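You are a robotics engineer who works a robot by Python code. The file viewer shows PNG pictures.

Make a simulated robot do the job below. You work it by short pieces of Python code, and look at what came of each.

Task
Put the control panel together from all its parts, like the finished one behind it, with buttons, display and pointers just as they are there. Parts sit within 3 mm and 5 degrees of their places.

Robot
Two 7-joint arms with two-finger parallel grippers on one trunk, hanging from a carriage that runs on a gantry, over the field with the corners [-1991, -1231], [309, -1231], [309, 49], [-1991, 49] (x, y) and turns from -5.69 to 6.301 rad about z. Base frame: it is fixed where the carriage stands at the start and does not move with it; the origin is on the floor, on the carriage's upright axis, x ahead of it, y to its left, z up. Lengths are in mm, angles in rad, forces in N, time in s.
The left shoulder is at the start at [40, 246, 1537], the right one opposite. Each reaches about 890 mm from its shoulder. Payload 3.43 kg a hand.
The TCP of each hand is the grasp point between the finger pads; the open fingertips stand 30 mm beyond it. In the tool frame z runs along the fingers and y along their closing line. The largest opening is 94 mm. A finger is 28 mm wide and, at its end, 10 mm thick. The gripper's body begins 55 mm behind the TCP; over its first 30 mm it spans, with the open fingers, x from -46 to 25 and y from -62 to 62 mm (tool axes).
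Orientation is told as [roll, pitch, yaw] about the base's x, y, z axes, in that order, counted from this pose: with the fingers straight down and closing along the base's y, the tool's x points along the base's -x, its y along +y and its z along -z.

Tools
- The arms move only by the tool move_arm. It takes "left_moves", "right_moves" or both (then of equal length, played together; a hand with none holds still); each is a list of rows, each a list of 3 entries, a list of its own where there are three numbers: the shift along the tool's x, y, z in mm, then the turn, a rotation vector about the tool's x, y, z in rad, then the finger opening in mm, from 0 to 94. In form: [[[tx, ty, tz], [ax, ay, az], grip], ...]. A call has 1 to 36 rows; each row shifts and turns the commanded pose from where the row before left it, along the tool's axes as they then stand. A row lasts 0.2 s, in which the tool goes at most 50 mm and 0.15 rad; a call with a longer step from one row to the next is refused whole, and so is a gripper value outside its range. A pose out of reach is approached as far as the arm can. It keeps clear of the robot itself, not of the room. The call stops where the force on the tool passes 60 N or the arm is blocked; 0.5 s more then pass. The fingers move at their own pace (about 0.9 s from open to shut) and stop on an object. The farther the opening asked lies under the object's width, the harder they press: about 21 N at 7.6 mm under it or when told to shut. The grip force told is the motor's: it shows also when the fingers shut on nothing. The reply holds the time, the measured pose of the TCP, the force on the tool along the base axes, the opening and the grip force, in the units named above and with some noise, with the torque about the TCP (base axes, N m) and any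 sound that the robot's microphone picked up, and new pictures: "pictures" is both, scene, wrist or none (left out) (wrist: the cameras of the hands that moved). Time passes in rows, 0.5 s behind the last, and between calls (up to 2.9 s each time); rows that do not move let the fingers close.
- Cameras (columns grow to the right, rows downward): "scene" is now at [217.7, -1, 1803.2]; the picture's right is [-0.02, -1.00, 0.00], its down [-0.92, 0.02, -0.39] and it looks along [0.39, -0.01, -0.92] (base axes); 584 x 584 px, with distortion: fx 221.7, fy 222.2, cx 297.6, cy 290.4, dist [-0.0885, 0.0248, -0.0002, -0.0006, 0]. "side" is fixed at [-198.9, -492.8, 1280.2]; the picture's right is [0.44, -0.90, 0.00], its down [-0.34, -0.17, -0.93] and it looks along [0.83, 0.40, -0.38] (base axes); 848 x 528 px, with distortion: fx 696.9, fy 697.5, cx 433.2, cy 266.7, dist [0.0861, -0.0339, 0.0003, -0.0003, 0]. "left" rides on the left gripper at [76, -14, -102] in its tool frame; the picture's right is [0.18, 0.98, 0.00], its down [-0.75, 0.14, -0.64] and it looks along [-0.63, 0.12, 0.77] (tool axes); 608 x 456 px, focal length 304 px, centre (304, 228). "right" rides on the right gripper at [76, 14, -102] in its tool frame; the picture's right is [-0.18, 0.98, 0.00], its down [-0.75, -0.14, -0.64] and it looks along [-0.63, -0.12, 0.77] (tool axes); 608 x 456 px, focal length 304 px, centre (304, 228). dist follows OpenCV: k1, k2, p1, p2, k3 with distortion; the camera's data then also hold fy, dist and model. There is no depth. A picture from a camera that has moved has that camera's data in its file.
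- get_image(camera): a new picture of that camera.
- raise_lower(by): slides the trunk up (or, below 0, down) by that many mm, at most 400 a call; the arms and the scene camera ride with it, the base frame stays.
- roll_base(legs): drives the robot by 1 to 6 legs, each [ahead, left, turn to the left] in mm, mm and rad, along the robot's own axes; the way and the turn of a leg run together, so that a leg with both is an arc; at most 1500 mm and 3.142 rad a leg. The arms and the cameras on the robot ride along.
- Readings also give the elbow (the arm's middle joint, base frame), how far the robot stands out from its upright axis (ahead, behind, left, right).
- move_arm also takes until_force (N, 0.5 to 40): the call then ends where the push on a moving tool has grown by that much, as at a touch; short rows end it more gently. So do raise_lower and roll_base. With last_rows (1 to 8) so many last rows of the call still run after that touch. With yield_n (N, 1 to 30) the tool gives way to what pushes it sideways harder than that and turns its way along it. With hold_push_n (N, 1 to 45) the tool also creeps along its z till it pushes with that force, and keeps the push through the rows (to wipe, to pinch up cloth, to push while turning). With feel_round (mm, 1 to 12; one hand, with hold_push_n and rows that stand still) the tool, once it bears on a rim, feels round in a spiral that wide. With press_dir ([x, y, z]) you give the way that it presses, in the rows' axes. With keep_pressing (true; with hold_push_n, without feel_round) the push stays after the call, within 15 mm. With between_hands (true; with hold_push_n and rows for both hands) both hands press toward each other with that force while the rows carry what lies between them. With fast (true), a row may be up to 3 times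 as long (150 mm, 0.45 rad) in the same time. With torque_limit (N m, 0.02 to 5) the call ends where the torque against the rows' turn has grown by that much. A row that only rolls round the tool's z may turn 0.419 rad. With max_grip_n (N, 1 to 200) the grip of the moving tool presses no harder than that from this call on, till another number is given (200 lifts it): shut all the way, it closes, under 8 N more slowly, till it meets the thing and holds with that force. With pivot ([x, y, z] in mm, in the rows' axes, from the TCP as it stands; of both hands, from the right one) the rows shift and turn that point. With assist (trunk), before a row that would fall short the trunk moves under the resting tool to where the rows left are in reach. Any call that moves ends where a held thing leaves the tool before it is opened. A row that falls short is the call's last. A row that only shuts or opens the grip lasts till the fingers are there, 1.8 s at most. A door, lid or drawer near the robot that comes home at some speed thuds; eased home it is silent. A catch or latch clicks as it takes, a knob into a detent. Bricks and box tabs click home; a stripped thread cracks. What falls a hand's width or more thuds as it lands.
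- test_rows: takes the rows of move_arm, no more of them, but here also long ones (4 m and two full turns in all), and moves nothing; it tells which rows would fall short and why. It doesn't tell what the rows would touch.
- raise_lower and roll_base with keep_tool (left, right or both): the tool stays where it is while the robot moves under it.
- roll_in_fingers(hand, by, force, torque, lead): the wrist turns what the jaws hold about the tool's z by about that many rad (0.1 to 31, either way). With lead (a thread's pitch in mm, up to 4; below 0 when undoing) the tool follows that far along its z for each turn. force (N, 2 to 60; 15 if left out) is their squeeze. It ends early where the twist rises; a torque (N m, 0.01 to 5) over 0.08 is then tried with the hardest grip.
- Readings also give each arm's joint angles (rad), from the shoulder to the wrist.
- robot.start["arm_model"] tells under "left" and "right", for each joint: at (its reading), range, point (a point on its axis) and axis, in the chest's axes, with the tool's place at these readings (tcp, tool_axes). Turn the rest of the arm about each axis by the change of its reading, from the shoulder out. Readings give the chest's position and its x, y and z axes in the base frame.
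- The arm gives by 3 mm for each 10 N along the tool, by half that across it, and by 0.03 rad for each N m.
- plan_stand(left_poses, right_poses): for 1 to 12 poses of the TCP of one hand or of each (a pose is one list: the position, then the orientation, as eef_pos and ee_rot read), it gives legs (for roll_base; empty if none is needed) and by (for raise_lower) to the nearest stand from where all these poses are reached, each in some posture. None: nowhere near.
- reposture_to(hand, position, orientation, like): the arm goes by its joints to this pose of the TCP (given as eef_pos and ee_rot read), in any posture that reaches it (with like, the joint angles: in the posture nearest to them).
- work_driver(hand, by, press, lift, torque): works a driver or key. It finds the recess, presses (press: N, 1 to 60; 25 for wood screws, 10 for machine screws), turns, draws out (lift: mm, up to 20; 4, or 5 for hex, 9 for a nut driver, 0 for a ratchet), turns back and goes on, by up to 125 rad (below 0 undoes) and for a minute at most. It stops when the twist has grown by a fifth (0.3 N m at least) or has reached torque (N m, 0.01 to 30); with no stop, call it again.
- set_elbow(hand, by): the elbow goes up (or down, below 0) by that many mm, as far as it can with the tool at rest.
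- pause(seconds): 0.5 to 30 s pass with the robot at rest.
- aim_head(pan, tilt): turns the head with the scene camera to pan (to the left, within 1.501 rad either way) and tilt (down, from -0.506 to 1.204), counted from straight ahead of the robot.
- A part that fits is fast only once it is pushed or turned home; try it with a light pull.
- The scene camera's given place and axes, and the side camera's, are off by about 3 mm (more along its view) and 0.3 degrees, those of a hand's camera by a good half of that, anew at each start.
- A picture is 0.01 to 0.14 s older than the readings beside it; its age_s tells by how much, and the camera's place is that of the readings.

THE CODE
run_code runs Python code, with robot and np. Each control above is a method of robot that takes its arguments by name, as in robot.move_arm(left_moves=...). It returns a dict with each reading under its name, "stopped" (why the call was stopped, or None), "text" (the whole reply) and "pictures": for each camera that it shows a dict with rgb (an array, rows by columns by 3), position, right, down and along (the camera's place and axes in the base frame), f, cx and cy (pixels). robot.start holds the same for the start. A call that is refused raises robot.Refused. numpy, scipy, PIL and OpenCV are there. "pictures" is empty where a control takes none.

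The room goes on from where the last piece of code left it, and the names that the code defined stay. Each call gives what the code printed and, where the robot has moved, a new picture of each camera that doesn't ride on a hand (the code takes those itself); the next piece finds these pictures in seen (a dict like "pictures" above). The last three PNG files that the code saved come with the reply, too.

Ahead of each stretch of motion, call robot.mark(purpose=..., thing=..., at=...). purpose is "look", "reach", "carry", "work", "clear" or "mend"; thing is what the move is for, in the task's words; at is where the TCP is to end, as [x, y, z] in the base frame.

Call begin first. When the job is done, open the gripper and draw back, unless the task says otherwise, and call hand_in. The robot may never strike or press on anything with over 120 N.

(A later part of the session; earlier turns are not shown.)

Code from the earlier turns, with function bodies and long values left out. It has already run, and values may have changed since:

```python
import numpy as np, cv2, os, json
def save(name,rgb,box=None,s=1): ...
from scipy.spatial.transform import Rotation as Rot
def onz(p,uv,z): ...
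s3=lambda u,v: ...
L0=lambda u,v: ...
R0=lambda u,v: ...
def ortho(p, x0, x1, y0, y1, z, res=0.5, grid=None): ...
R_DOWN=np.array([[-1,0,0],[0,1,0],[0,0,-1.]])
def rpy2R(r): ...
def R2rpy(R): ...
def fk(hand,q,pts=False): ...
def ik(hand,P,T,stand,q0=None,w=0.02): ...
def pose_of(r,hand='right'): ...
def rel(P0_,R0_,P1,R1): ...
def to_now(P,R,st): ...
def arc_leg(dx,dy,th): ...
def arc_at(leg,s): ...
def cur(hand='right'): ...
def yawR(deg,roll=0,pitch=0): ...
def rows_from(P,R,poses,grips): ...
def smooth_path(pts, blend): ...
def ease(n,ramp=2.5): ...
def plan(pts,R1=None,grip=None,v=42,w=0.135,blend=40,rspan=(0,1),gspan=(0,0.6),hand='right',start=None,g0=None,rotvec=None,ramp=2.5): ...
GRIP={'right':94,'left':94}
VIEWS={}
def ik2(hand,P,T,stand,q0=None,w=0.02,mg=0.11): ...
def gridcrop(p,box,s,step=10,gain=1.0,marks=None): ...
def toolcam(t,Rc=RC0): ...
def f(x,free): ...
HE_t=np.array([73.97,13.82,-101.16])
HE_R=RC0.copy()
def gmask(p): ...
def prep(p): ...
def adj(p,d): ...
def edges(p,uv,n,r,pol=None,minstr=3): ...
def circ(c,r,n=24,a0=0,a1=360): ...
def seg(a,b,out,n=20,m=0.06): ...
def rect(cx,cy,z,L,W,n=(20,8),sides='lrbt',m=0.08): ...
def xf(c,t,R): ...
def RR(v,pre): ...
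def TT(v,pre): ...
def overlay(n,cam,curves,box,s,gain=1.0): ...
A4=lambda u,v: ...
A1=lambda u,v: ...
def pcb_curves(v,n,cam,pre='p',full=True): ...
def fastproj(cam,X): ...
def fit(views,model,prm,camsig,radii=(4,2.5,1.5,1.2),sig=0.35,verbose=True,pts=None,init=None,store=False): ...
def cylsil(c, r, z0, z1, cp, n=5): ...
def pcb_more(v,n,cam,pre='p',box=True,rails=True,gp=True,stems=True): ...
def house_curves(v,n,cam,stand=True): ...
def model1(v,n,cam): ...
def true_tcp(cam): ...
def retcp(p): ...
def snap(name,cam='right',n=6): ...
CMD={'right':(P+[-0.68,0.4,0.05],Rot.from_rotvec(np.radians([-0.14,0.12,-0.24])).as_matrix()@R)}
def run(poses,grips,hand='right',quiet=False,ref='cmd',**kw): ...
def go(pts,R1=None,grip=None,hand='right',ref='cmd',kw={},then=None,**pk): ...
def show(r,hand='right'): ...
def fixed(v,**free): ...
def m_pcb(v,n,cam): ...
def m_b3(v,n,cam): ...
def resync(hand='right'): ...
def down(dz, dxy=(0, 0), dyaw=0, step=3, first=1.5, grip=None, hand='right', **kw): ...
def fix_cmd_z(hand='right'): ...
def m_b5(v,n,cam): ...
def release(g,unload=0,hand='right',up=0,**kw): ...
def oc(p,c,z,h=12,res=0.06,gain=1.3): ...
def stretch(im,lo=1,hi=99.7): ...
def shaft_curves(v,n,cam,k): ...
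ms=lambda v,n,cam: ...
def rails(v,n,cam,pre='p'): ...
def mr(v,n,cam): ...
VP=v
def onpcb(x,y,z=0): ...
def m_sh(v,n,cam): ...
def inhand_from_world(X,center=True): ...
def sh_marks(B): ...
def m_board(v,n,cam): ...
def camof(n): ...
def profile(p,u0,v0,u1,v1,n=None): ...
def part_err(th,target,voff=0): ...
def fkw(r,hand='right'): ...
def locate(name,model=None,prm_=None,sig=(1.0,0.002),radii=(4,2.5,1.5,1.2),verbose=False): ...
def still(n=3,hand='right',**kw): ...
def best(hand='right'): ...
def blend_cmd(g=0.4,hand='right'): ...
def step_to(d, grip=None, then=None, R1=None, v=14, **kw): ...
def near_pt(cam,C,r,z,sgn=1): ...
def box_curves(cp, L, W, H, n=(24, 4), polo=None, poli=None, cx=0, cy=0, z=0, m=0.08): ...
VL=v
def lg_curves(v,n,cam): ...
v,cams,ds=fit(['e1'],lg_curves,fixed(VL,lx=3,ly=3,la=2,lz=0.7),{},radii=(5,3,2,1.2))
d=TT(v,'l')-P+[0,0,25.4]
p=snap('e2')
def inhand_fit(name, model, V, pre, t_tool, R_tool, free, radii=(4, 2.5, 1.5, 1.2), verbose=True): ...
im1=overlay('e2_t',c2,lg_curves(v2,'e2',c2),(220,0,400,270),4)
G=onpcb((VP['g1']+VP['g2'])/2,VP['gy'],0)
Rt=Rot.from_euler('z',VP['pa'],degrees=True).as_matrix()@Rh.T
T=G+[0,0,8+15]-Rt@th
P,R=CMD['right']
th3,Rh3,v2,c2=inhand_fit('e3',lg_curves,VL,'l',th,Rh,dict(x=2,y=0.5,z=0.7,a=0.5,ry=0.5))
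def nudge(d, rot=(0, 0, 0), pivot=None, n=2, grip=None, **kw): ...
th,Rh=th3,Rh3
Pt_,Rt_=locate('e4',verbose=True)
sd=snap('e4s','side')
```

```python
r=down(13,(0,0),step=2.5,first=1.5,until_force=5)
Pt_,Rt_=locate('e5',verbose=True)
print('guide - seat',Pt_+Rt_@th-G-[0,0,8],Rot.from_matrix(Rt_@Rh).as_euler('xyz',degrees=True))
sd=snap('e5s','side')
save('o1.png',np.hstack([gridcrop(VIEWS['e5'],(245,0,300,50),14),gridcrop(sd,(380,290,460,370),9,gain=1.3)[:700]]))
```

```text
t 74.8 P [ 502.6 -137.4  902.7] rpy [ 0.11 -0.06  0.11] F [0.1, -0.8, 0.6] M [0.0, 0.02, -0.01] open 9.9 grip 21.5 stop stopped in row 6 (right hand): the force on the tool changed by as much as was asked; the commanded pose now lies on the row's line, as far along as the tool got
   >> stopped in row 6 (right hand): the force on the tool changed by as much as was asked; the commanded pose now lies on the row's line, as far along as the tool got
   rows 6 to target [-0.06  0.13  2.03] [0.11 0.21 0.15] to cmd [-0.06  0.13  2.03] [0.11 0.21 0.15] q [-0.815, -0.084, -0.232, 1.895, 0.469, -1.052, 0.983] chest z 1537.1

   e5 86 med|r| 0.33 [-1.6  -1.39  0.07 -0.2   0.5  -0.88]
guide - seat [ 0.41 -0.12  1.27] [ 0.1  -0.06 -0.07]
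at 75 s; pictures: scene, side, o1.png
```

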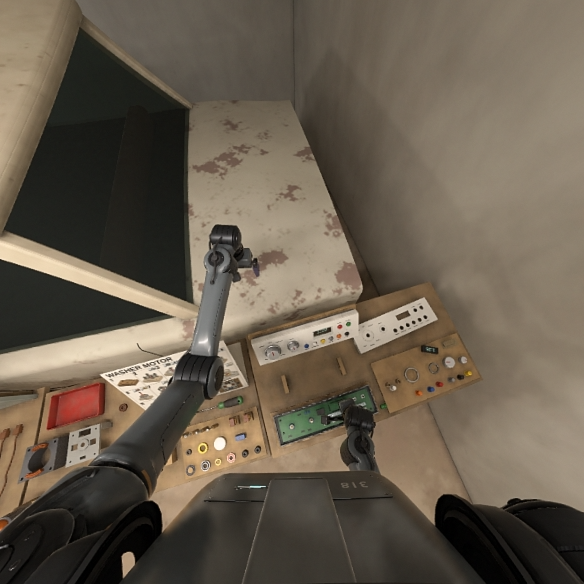

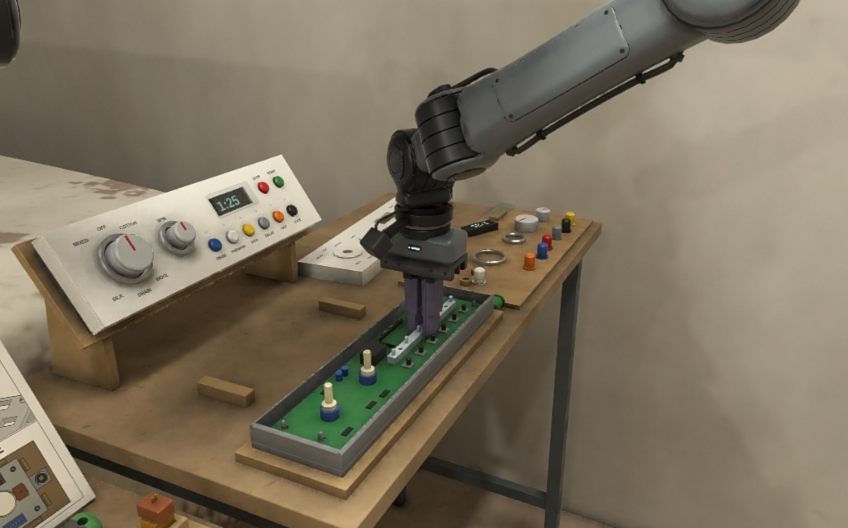

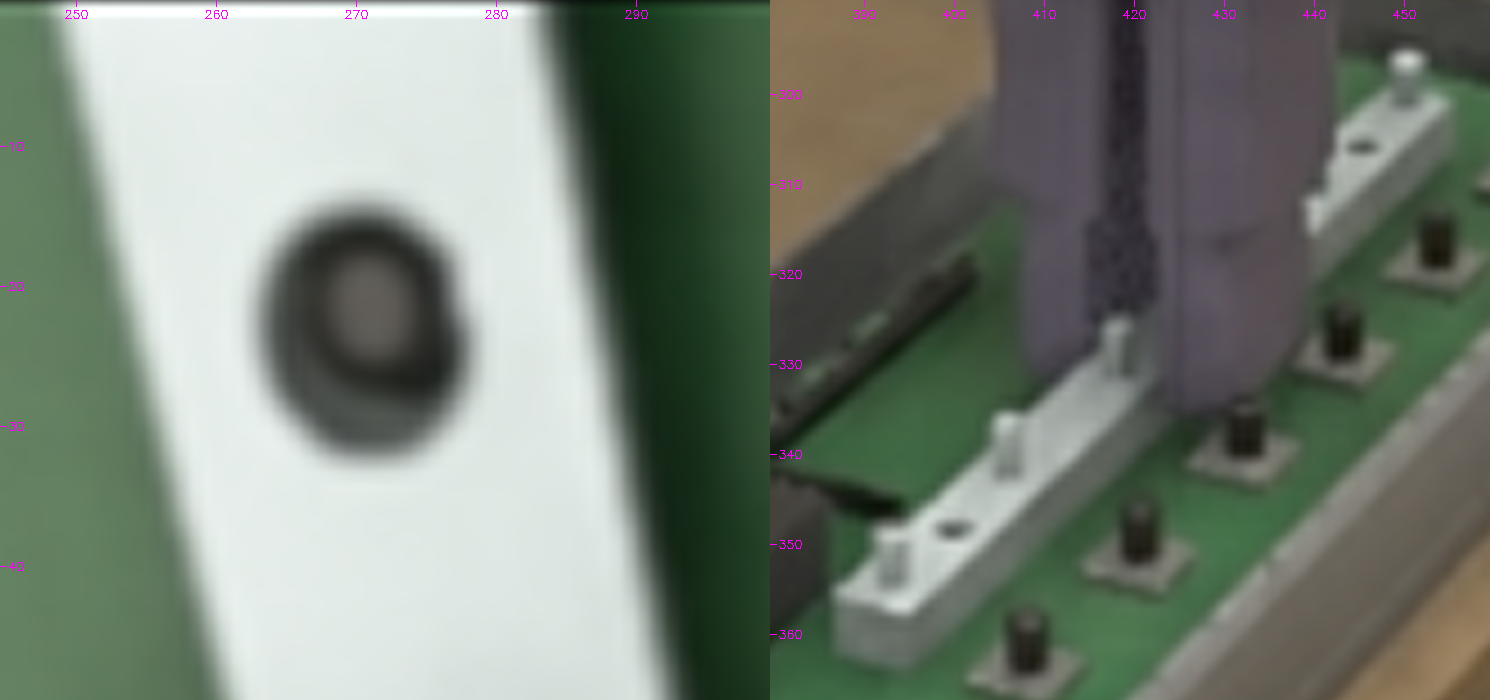

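```python
fix_cmd_z()
robot.mark(purpose='clear',thing='light guide',at=[501,-138,935])
r=run(*release(15))
sc5=snap('scene5','scene',n=10); sd=snap('e6s','side',n=10)
def ortho_v(n,*a,**k):
    cam=camof(n); cam['rgb']=VIEWS[n]['rgb']; return ortho(cam,*a,**k)
save('o1.png',np.vstack([ortho_v(n,640,1110,-215,20,860,0.33,20) for n in('scene5','e6s')]))
save('o2.png',np.hstack([gridcrop(VIEWS['e5'],(230,0,330,170),5),gridcrop(snap('e6'),(230,0,330,170),5)]))
```

```text
t 75.7 P [ 502.6 -137.5  902.7] rpy [ 0.11 -0.06  0.11] F [0.7, 0.0, 1.1] M [0.02, 0.0, 0.0] open 14.6 grip 0.1 stop None
   rows 1 to target [-0.06  0.03  0.  ] [0.11 0.21 0.15] to cmd [-0.06  0.03  0.  ] [0.11 0.21 0.15] q [-0.815, -0.084, -0.232, 1.894, 0.469, -1.052, 0.983] chest z 1537.2
at 76 s; pictures: scene, side, o1.png, o2.png
```

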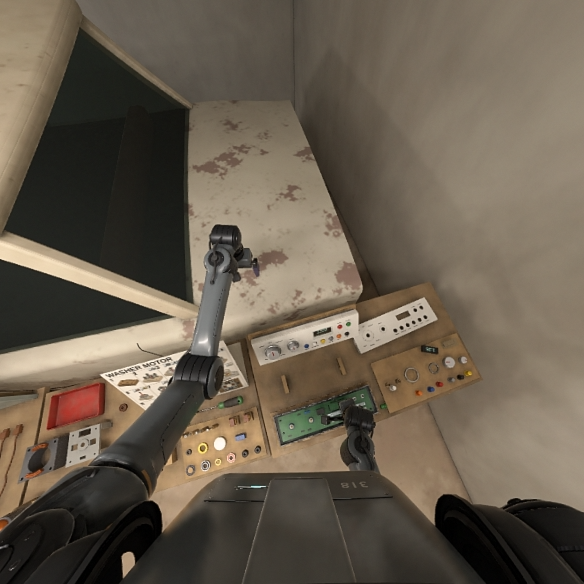

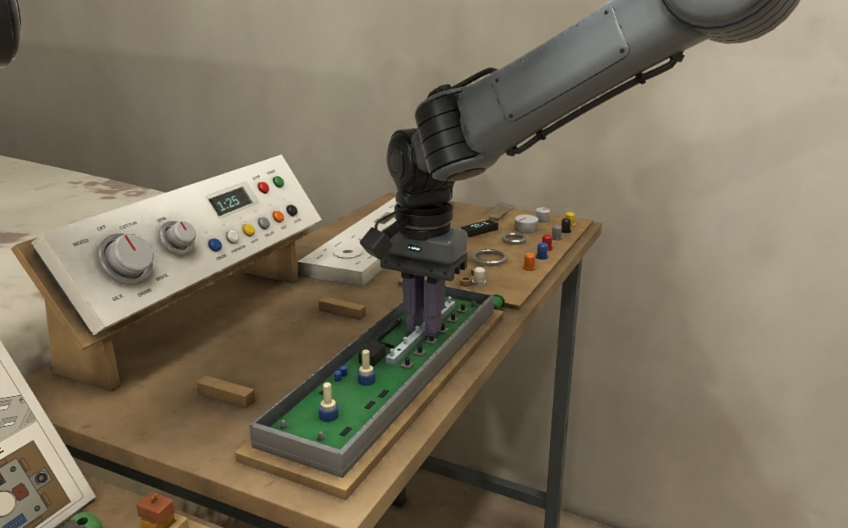

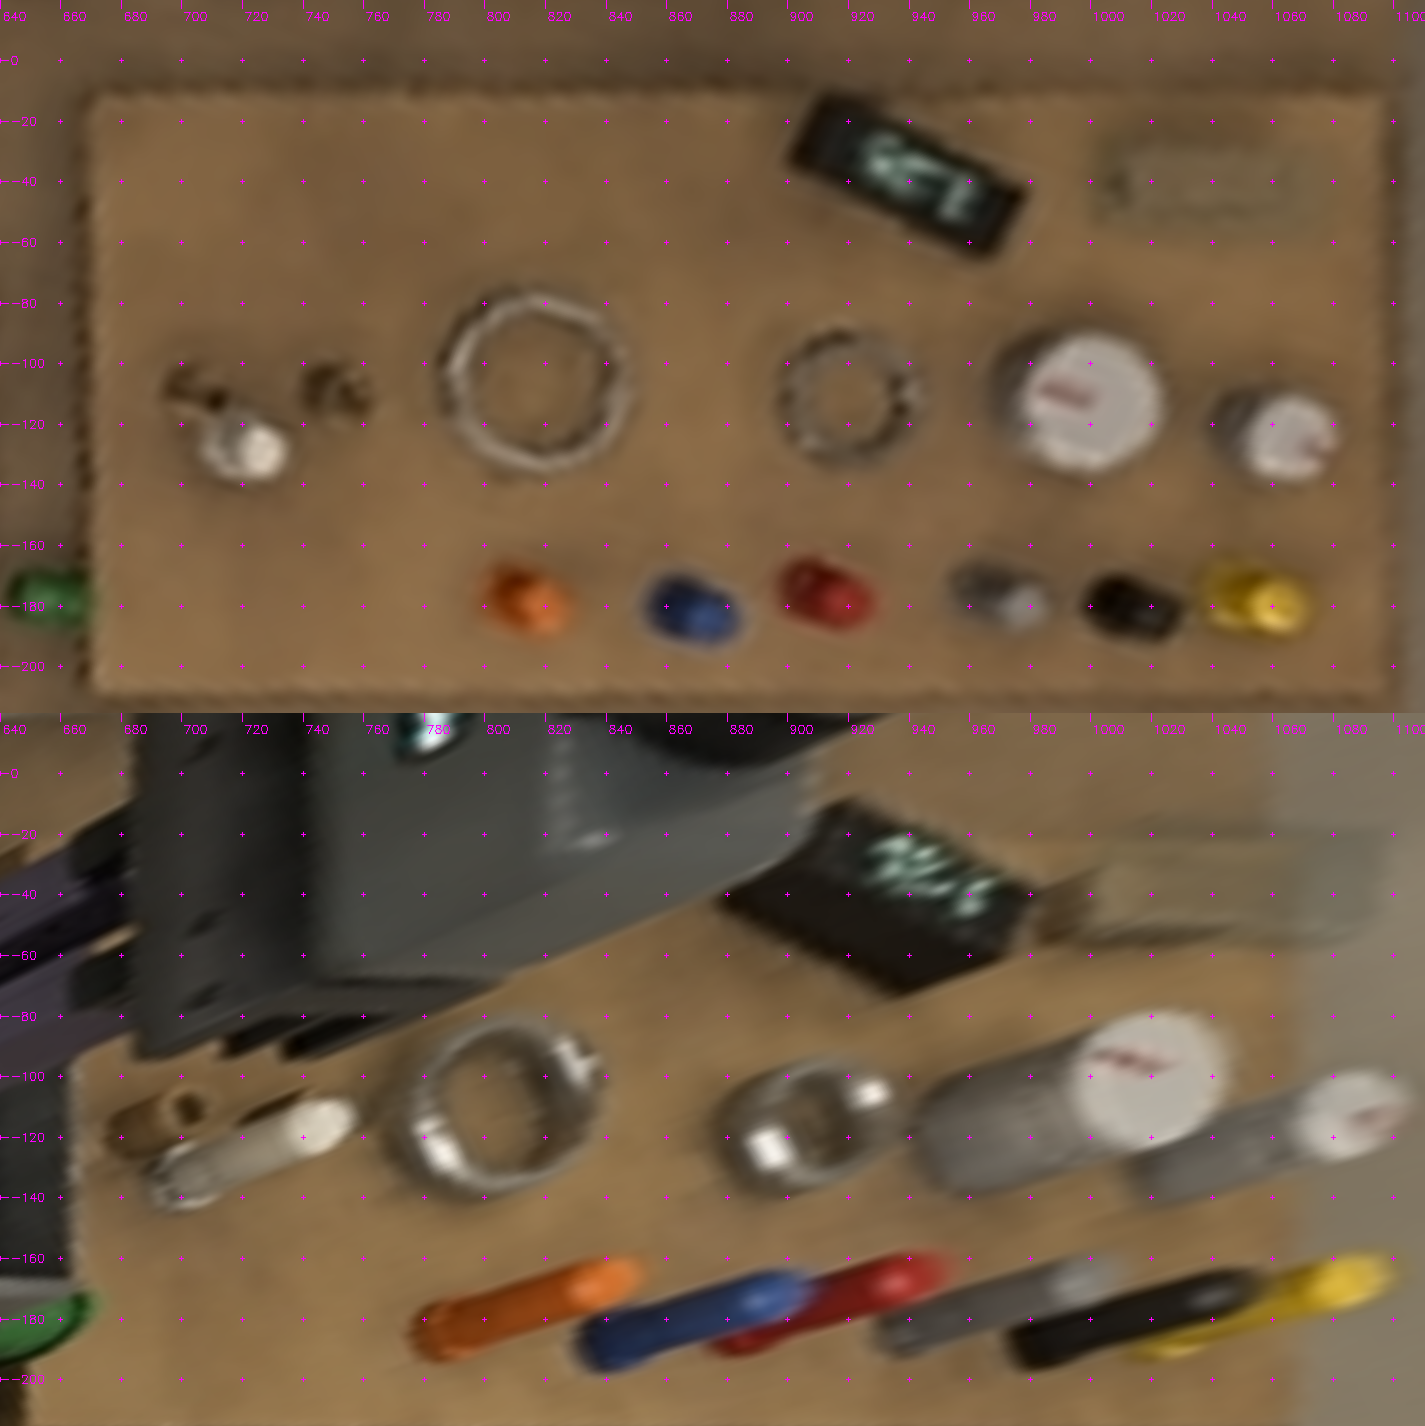

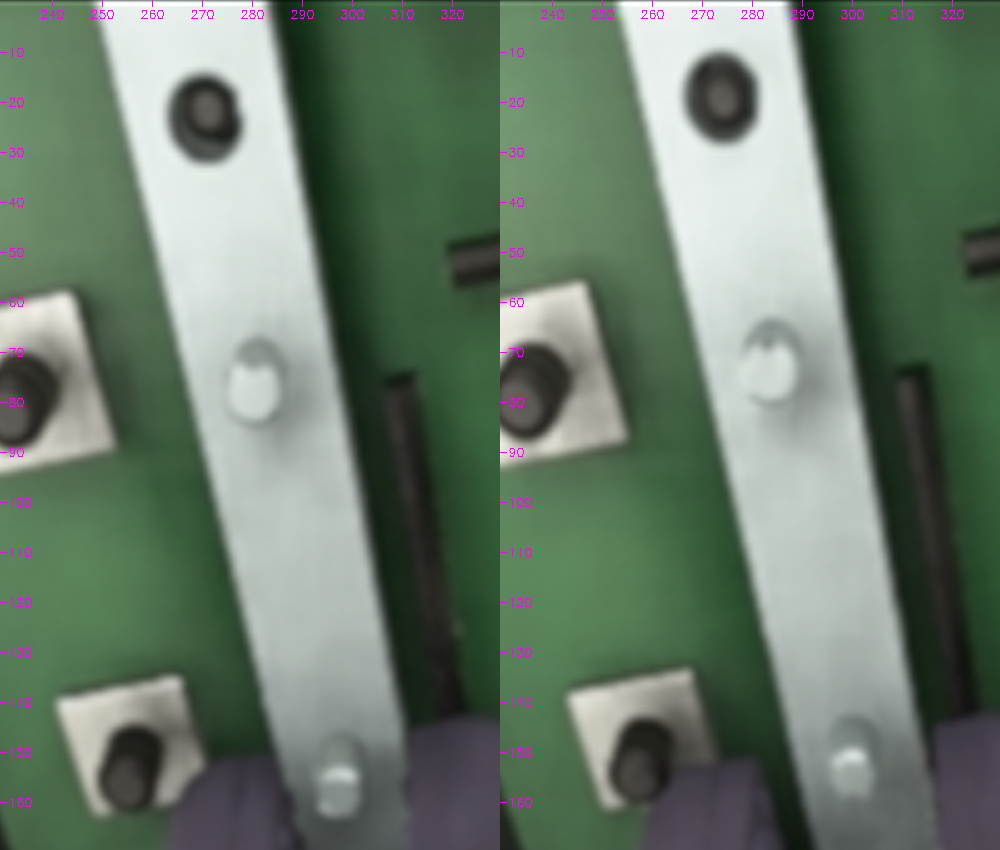

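```python
blend_cmd(0.5)
P,R=CMD['right']
poses,grips=plan([(P[0],P[1],950),(939,-37,950),(939,-37,908)],yawR(-115),grip=82,v=45,blend=25,rspan=(0.07,0.93),gspan=(0.1,1),start=CMD['right'])
def check(poses,grips,start=None):
    P,R=start or CMD['right']; t=robot.test_rows(right_moves=rows_from(P,R,poses,grips))['text']; print(len(poses),t); return t.startswith('every')
if check(poses,grips):
    robot.mark(purpose='reach',thing='display',at=[939,-37,883])
    r=run(poses,grips)
    p=snap('f1'); sd=snap('f1s','side'); save('w.png',p['rgb'],None,2)
```

```text
20 every row is in reach
t 81.5 P [937.7 -37.  909. ] rpy [   0.34   -0.11 -114.99] F [0.0, -0.4, 0.8] M [-0.02, 0.01, 0.03] open 81.9 grip 0.0 stop None
   rows 20 to target [-1.3  0.   1. ] [-0.25 -0.26  0.01] to cmd [-1.3 -0.   1. ] [-0.25 -0.26  0.01] q [0.101, 0.126, 0.822, 1.189, -0.024, -1.347, 2.501] chest z 1537.9
at 81 s; pictures: scene, side, w.png
```

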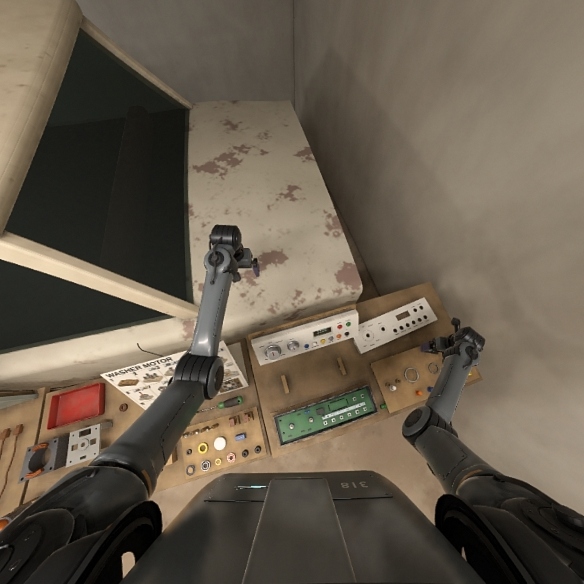

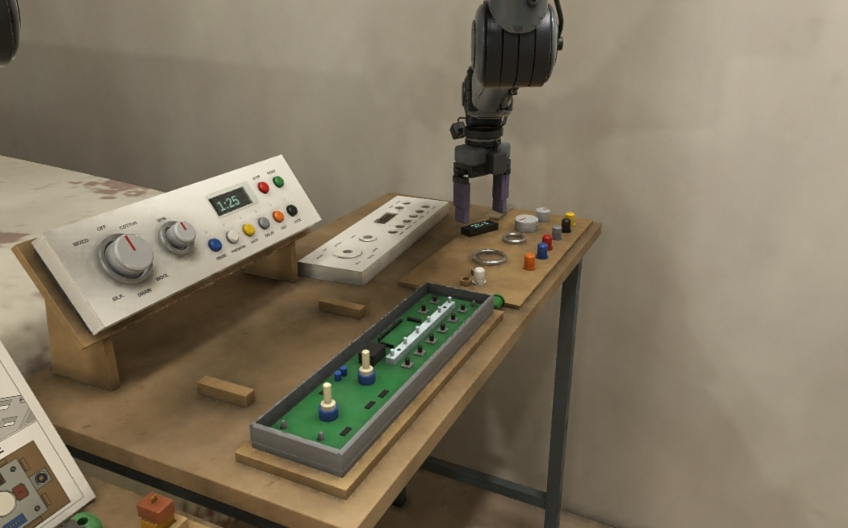

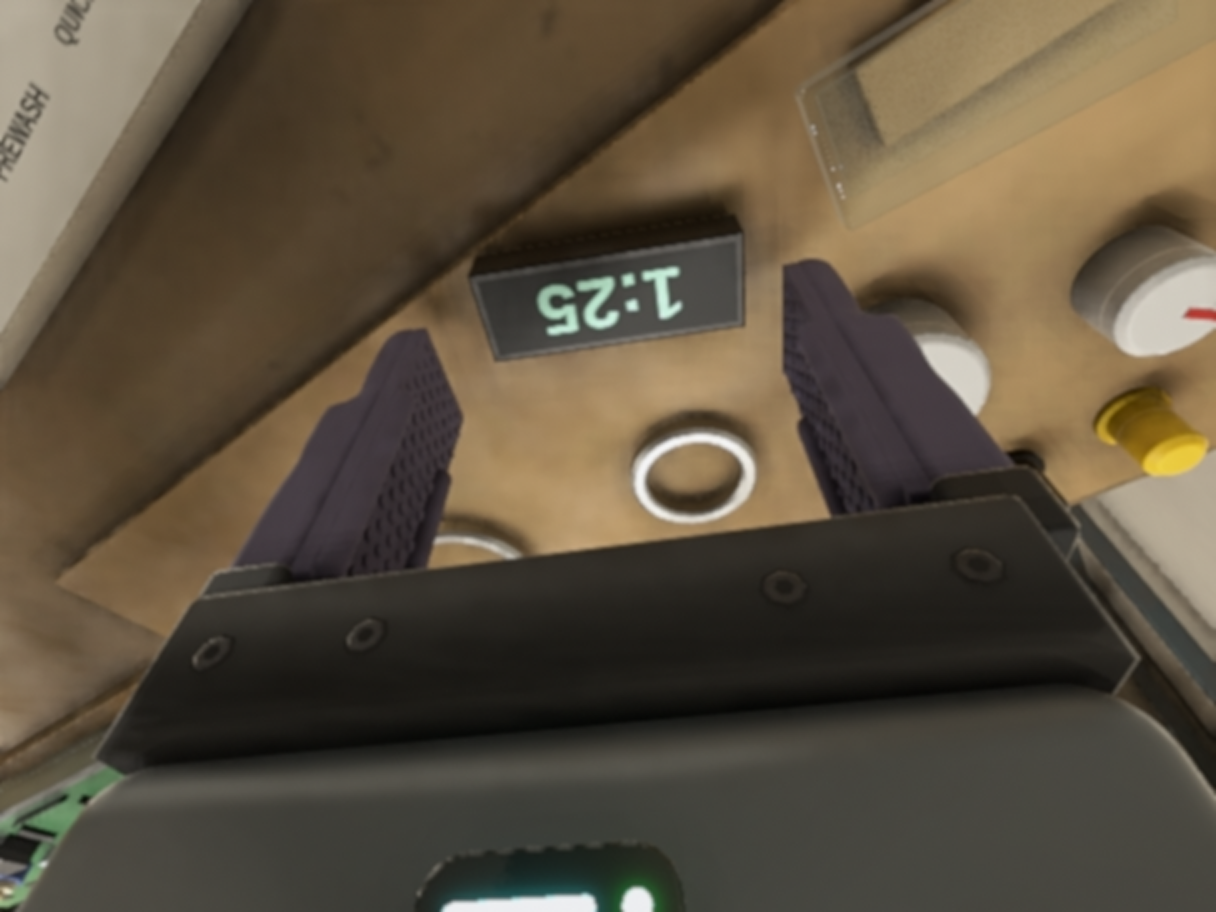

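```python
def dsp_curves(v,n,cam):
    t,R=TT(v,'q'),RR(v,'q'); cp=R.T@(cam['position']-t)
    o=box_curves(cp,v['qL'],v['qW'],v['qH'],n=(20,8),polo=(1,1,0))
    if not n.endswith('s') and n!='side0':
        o.append((rect(0,0,0,v['qL'],v['qW'],(20,8),'b'),-1))
    return [(xf(c,t,R),pol) for c,pol in o]
cs_=np.array([onz(camof('f1'),((u+.5)/2-.5,(w+.5)/2-.5),861.6) for u,w in[(470,277),(742,232),(746,324),(495,361)]]); print(cs_)
c=cs_.mean(0); e=cs_[0]-cs_[1]+cs_[3]-cs_[2]; a=np.degrees(np.arctan2(e[1],e[0]))
qp=dict(qx=(c[0],3),qy=(c[1],3),qz=(861.6,2),qa=(a,2),qL=(70,3),qW=(26,3),qH=(14,2))
v,cams,ds=fit(['f1','f1s'],dsp_curves,qp,{'f1':(0.7,0.002)},radii=(3,2,1.2),store=True); VQ=v
save('o1.png',np.vstack([overlay('f1',cams['f1'],dsp_curves(v,'f1',cams['f1']),(220,90,400,200),7,1.5),overlay('f1s',cams['f1s'],dsp_curves(v,'f1s',cams['f1s']),(440,205,530,245),14,1.5)]))
Pt_,Rt_=true_tcp(cams['f1']); print(Pt_,TT(v,'q')-Pt_,v['qa']-np.degrees(R2rpy(Rt_)[2]))
```

```text
[[915.51  -7.73 861.6 ]
 [977.26 -38.07 861.6 ]
 [966.57 -60.86 861.6 ]
 [903.89 -29.81 861.6 ]]
qx=940.61(0.70)  qy=-34.82(0.54)  qz=861.50(0.34)  qa=153.50(0.20)  qL=70.40(0.37)  qW=25.83(0.17)  qH=13.18(0.39)
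   f1 57 med|r| 0.09 [ 0.13 -0.3  -0.08 -0.44 -0.16  0.25]
   f1s 56 med|r| 0.14 
[937.86 -37.35 908.94] [  2.75   2.53 -47.44] 268.4798877977229
at 81 s; pictures: o1.png
```

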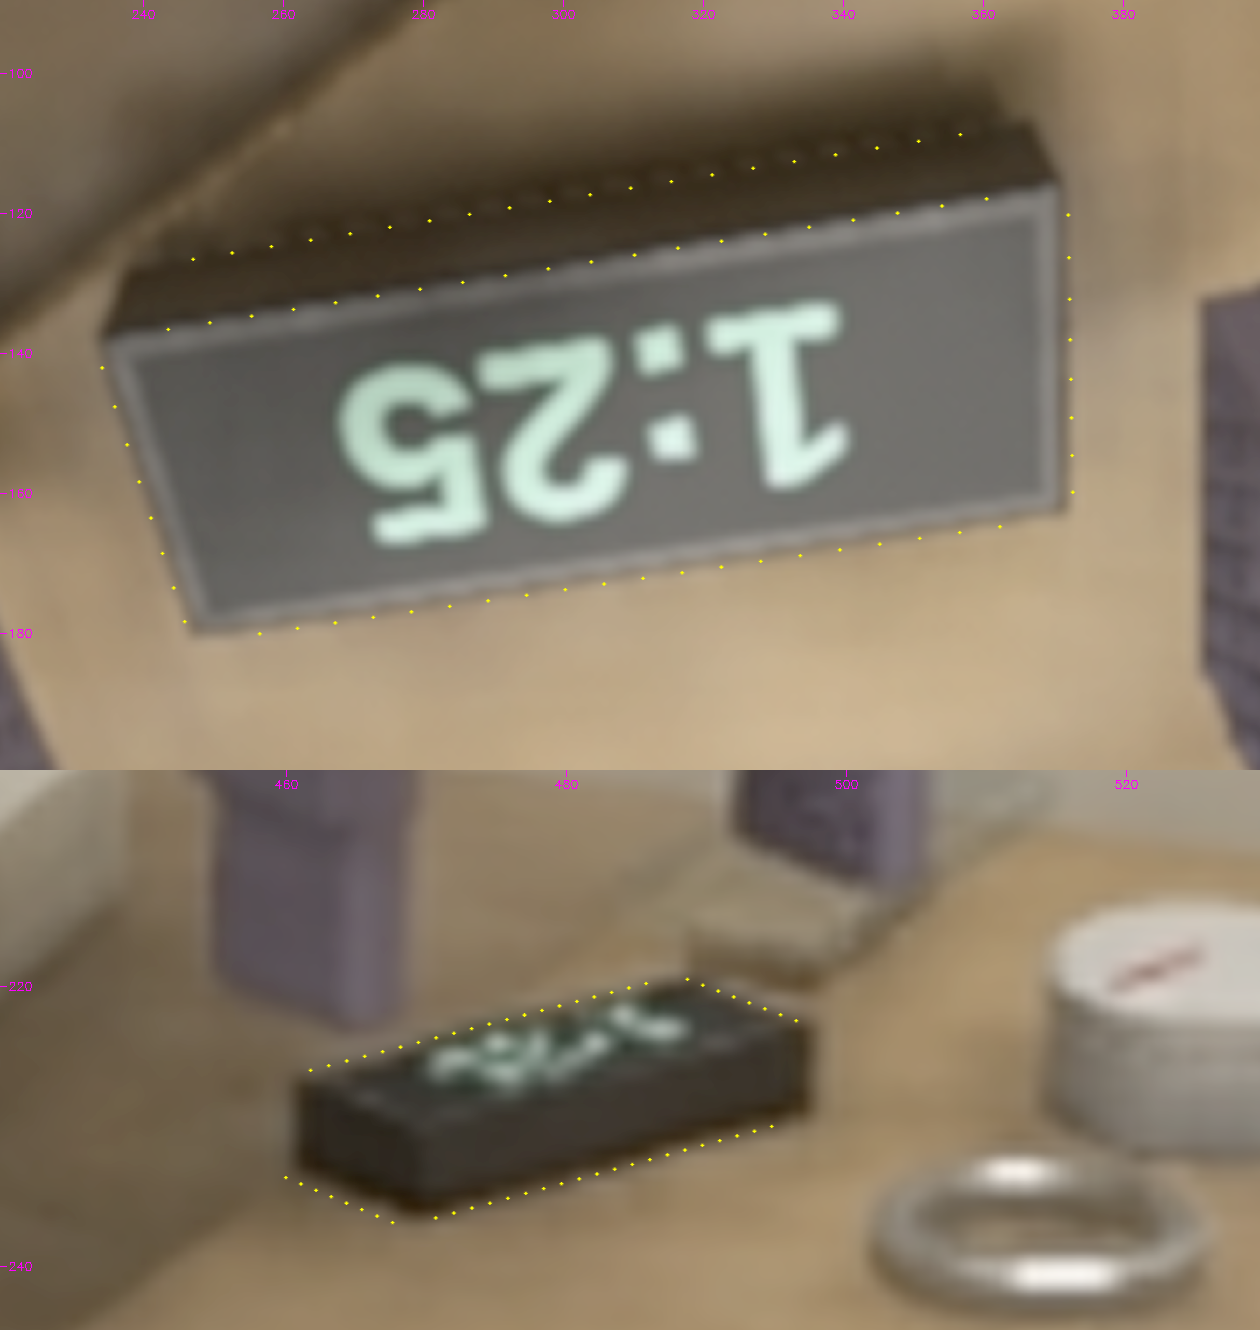

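```python
d=TT(v,'q')-Pt_+[0,0,21.8]; blend_cmd(0.5)
r=step_to(d,then=0,R1=Rot.from_euler('z',-1.5,degrees=True).as_matrix()@CMD['right'][1])
p=snap('f2')
def dsp_top(v,n,cam):
    t,R=TT(v,'q'),RR(v,'q')
    o=[(rect(0,0,0,v['qL'],v['qW'],(20,8),'b'),-1),(rect(0,0,0,v['qL'],v['qW'],(20,8),'t'),None)]
    return [(xf(c,t,R),pol) for c,pol in o]
Rq=yawR(90).T
th,Rh,v2,c2=inhand_fit('f2',dsp_top,VQ,'q',[0,0,best()[0][2]-VQ['qz']],Rq,dict(x=2,z=0.5,a=1)); print(th)
im1=overlay('f2_t',c2,dsp_top(v2,'f2',c2),(190,90,430,230),5,1.4)
D=onpcb(VP['dx'],VP['dy'],0)
Rt=Rot.from_euler('z',VP['pa'],degrees=True).as_matrix()@Rh.T
T=D+[0,0,13.4+9]-Rt@th; print(T,np.degrees(R2rpy(Rt)))
P,R=CMD['right']; rv=Rot.from_matrix(Rt@R.T).as_rotvec(); n_=np.linalg.norm(rv); rv=rv/n_*(n_-2*np.pi) if rv[2]<0 else rv
# split the long turn into yaw plus a small remainder
def turn_path(poses,R0,R1,yaw_deg,span):
    n=len(poses); u=np.clip((ease(n,3)-span[0])/(span[1]-span[0]),0,1)
    Rz=lambda a:Rot.from_euler('z',a,degrees=True).as_matrix()
    rest=Rot.from_matrix((Rz(yaw_deg)@R0).T@R1).as_rotvec()
    return [(p_[0],Rz(yaw_deg*f)@R0@Rot.from_rotvec(rest*f).as_matrix()) for p_,f in zip(poses,u)]
dy=(np.degrees(R2rpy(Rt)[2])-np.degrees(R2rpy(R)[2]))%360; print(dy)
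poses,grips=plan([(P[0],P[1],935),(T[0],T[1],940),T],None,v=45,blend=25,rspan=(0.04,0.96),start=CMD['right'],rotvec=[0,0,np.radians(dy)],w=0.14)
poses=turn_path(poses,R,Rt,dy,(0.04,0.96))
print(max(np.linalg.norm(x[1]) for x in rows_from(P,R,poses,grips)))
if check(poses,grips):
    robot.mark(purpose='carry',thing='display',at=(T-[0,0,9]).round(1).tolist())
    r=run(poses,grips)
    Pt_,Rt_=locate('f3',verbose=True); sd=snap('f3s','side')
    th,Rh,v2,c2=inhand_fit('f3',dsp_top,VQ,'q',th,Rh,dict(x=2,z=0.3,a=1))
    print('display - seat',Pt_+Rt_@th-D-[0,0,13.4],Rot.from_matrix(Rt_@Rh).as_euler('xyz',degrees=True))
    save('o1.png',np.vstack([im1,overlay('f3_t',c2,dsp_top(v2,'f3',c2),(190,90,430,230),5,1.4)]))
    save('w.png',overlay('f3',camof('f3'),m_board(VP,'f3',camof('f3')),(0,0,608,280),3))
```

```text
t 83.3 P [940.6 -34.8 883. ] rpy [   0.34   -0.06 -116.31] F [-0.5, -0.2, 0.7] M [-0.01, 0.0, -0.06] open 69.1 grip 20.4 stop None
   rows 3 to target [-0.89 -0.29  0.06] [-0.08 -0.15  0.2 ] to cmd [-0.89 -0.29  0.06] [-0.08 -0.15  0.2 ] q [0.136, 0.155, 0.815, 1.054, 0.0, -1.258, 2.503] chest z 1537.9
qx=-0.44(0.21)  qz=-21.92(0.36)  qa=-89.91(0.18)
   f2_t 40 med|r| 0.14 
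[ 0.44  0.   21.92]
[ 488.54 -113.13  911.88] [ 0.    0.   89.88]
206.38536976109515
0.1378637610190442
31 every row is in reach
t 90.0 P [ 489.3 -114.4  912.3] rpy [ 0.06 -0.23 89.78] F [0.1, -0.5, -0.9] M [0.01, 0.01, -0.02] open 69.1 grip 20.7 stop None
   rows 31 to target [ 0.76 -1.27  0.42] [ 0.23  0.06 -0.1 ] to cmd [ 0.76 -1.27  0.42] [ 0.23  0.06 -0.1 ] q [-0.316, 0.651, -0.866, 1.908, -0.363, -1.178, 1.094] chest z 1536.9

   f3 199 med|r| 0.36 [-0.67 -1.31  0.29 -0.86  0.85  0.7 ]
qx=-1.77(0.22)  qz=-21.94(0.30)  qa=-88.88(0.28)
   f3_t 20 med|r| 0.19 
display - seat [-0.1  -3.92  9.61] [0.18 0.1  0.94]
at 90 s; pictures: scene, side, o1.png, w.png
```

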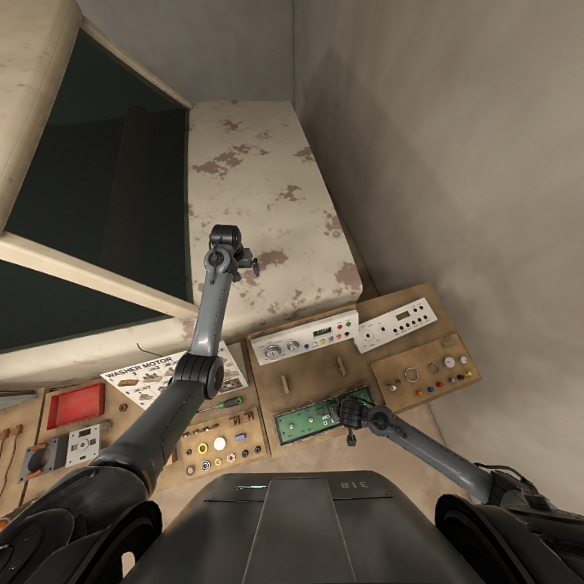

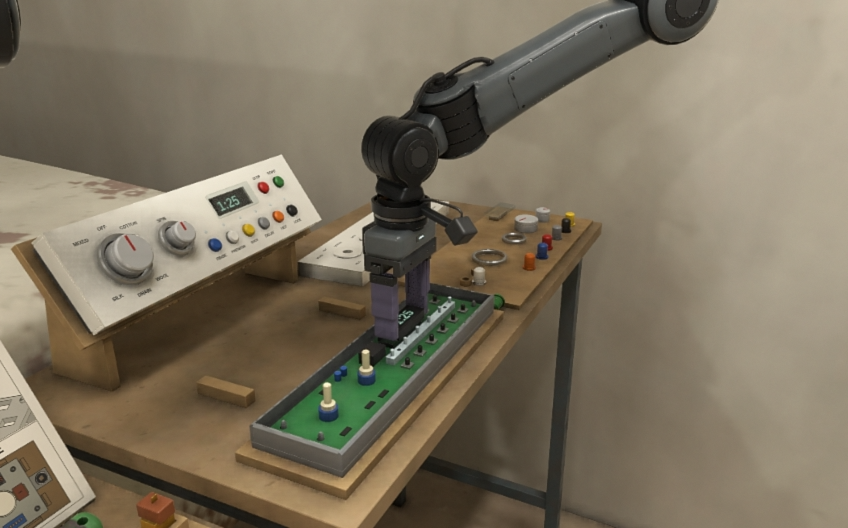

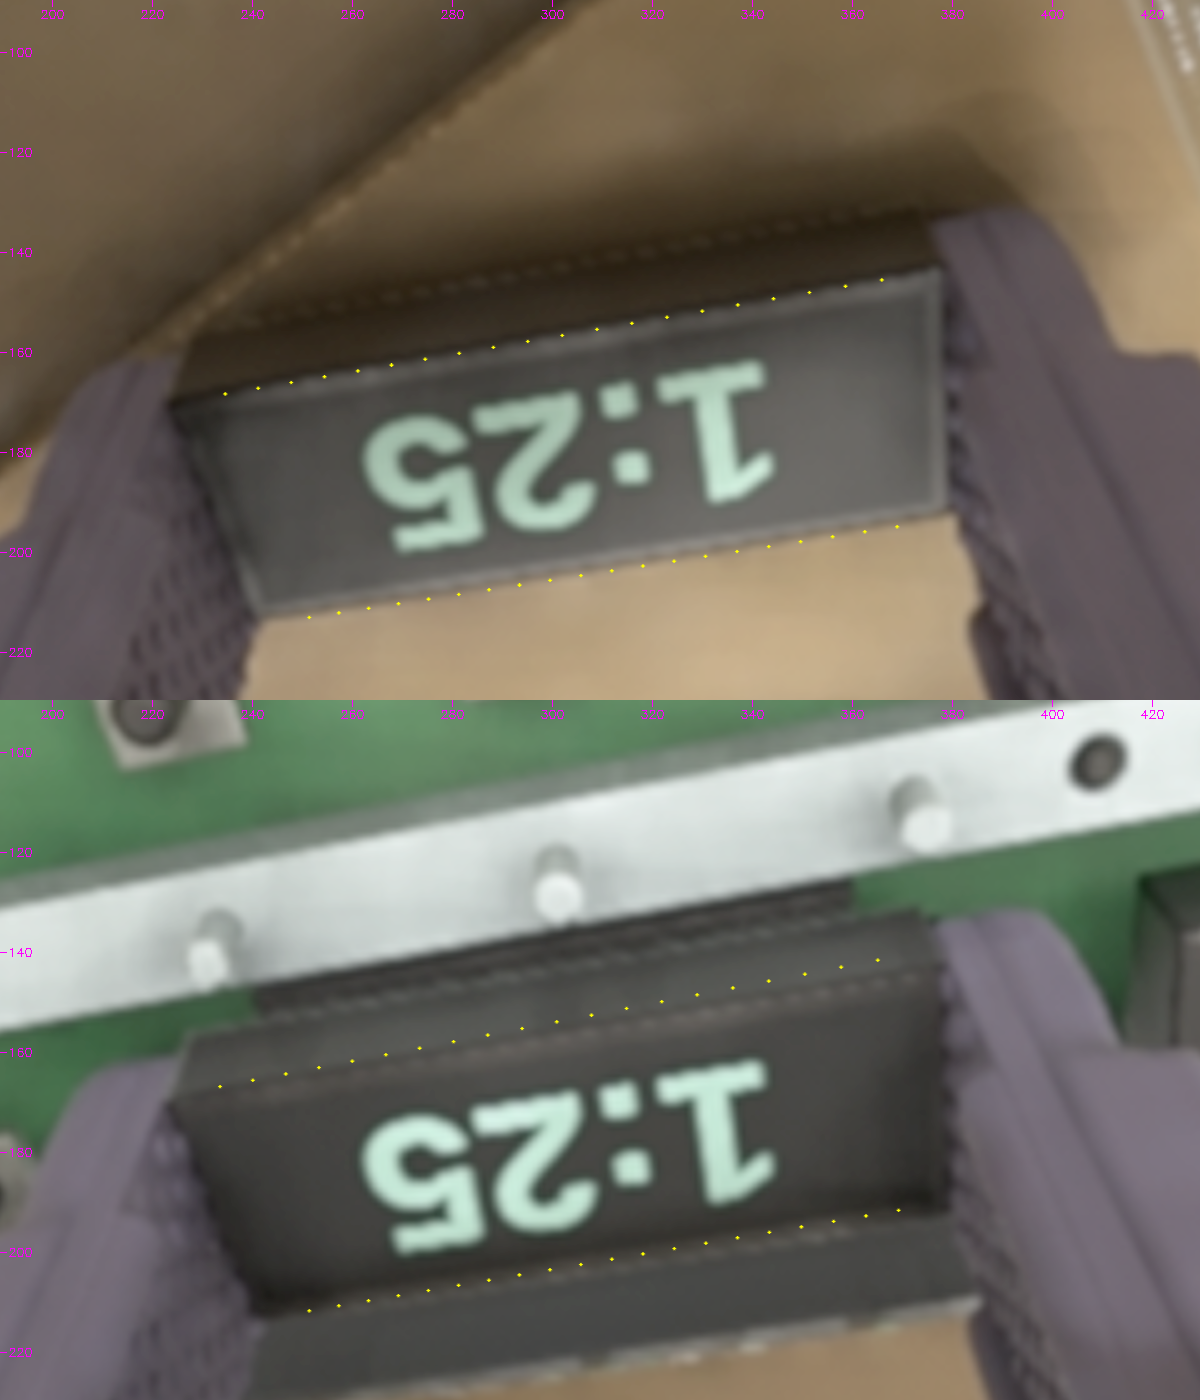

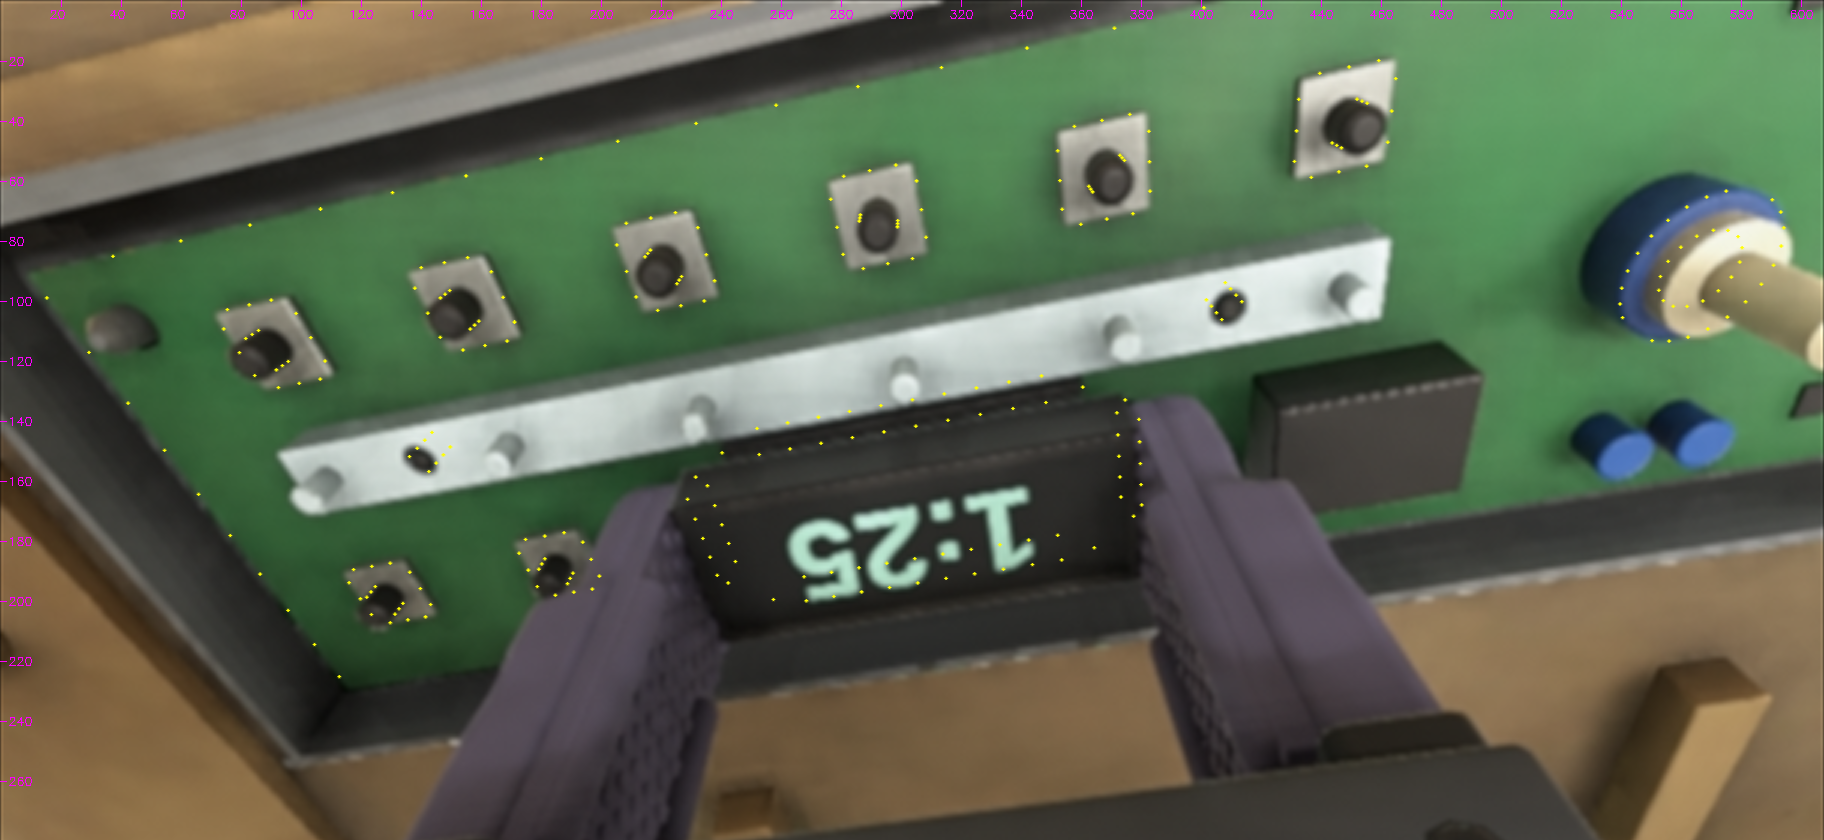

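```python
th=np.array([0.44,0,21.92]); Rh=yawR(90).T@Rot.from_euler('z',0.09,degrees=True).as_matrix()
def m_sw(v,n,cam):
    t,R=TT(v,'p'),RR(v,'p'); o=[]
    cs_=pcb_curves(v,n,cam)
    o+=[c for c in cs_ if c[1]==(-1,-0.5,-1)]+[c for c in pcb_more(v,n,cam,box=False,gp=False) if len(c[0][0])==6]
    o.append((xf(rect(0,0,0,v['pL'],v['pW'],(30,10),'lrb',0.04),t,R),(0.5,-1,0.5)))
    return o
e=Pt_+Rt_@th-D-[0,0,13.4]; print(e)
r=nudge((-0.8*e[0],-0.85*e[1],-3.8))
Pt_,Rt_=locate('f4',m_sw,verbose=True); e=Pt_+Rt_@th-D-[0,0,13.4]
print('display - seat',e,Rot.from_matrix(Rt_@Rh).as_euler('xyz',degrees=True))
if np.abs(e[:2]).max()<1.2:
    r=down(e[2]+3.5,-0.6*e[:2],step=2.5,first=1,until_force=8)
    Pt_,Rt_=locate('f5',m_sw,verbose=True); e=Pt_+Rt_@th-D-[0,0,13.4]
    print('display - seat',e,Rot.from_matrix(Rt_@Rh).as_euler('xyz',degrees=True))
    sd=snap('f5s','side'); save('o1.png',gridcrop(sd,(365,285,455,365),10,gain=1.5)); save('w.png',gridcrop(VIEWS['f5'],(190,90,430,230),5,gain=1.5))
```

```text
[-0.09 -2.59  9.63]
t 90.6 P [ 488.7 -111.3  907.9] rpy [ 0.06 -0.23 89.78] F [0.0, 0.3, 0.6] M [-0.03, 0.01, 0.01] open 69.1 grip 21.2 stop None
   rows 2 to target [ 0.08 -0.37 -0.18] [ 0.23  0.06 -0.1 ] to cmd [ 0.08 -0.37 -0.18] [ 0.23  0.06 -0.1 ] q [-0.307, 0.642, -0.867, 1.89, -0.363, -1.173, 1.089] chest z 1536.9

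   f4 147 med|r| 0.34 [-0.49 -2.11  0.92 -0.99  1.58 -0.4 ]
display - seat [-0.52 -0.32  5.84] [ 0.17  0.15 -0.15]
t 92.2 P [ 487.9 -111.6  903.8] rpy [ 0.06 -0.23 89.78] F [0.1, 0.0, 0.3] M [0.0, -0.03, -0.02] open 69.1 grip 21.2 stop stopped in row 5 (right hand): the force on the tool changed by as much as was asked; the commanded pose now lies on the row's line, as far along as the tool got
   >> stopped in row 5 (right hand): the force on the tool changed by as much as was asked; the commanded pose now lies on the row's line, as far along as the tool got
   rows 5 to target [-1.03 -0.86  5.06] [ 0.23  0.06 -0.1 ] to cmd [-1.03 -0.86  5.06] [ 0.23  0.06 -0.1 ] q [-0.298, 0.639, -0.881, 1.873, -0.346, -1.162, 1.082] chest z 1536.8

   f5 144 med|r| 0.35 [ 0.07 -1.19 -0.34 -0.71  1.34  0.41]
display - seat [-0.79  0.35  0.51] [ 0.19  0.13 -0.1 ]
at 92 s; pictures: scene, side, o1.png, w.png
```

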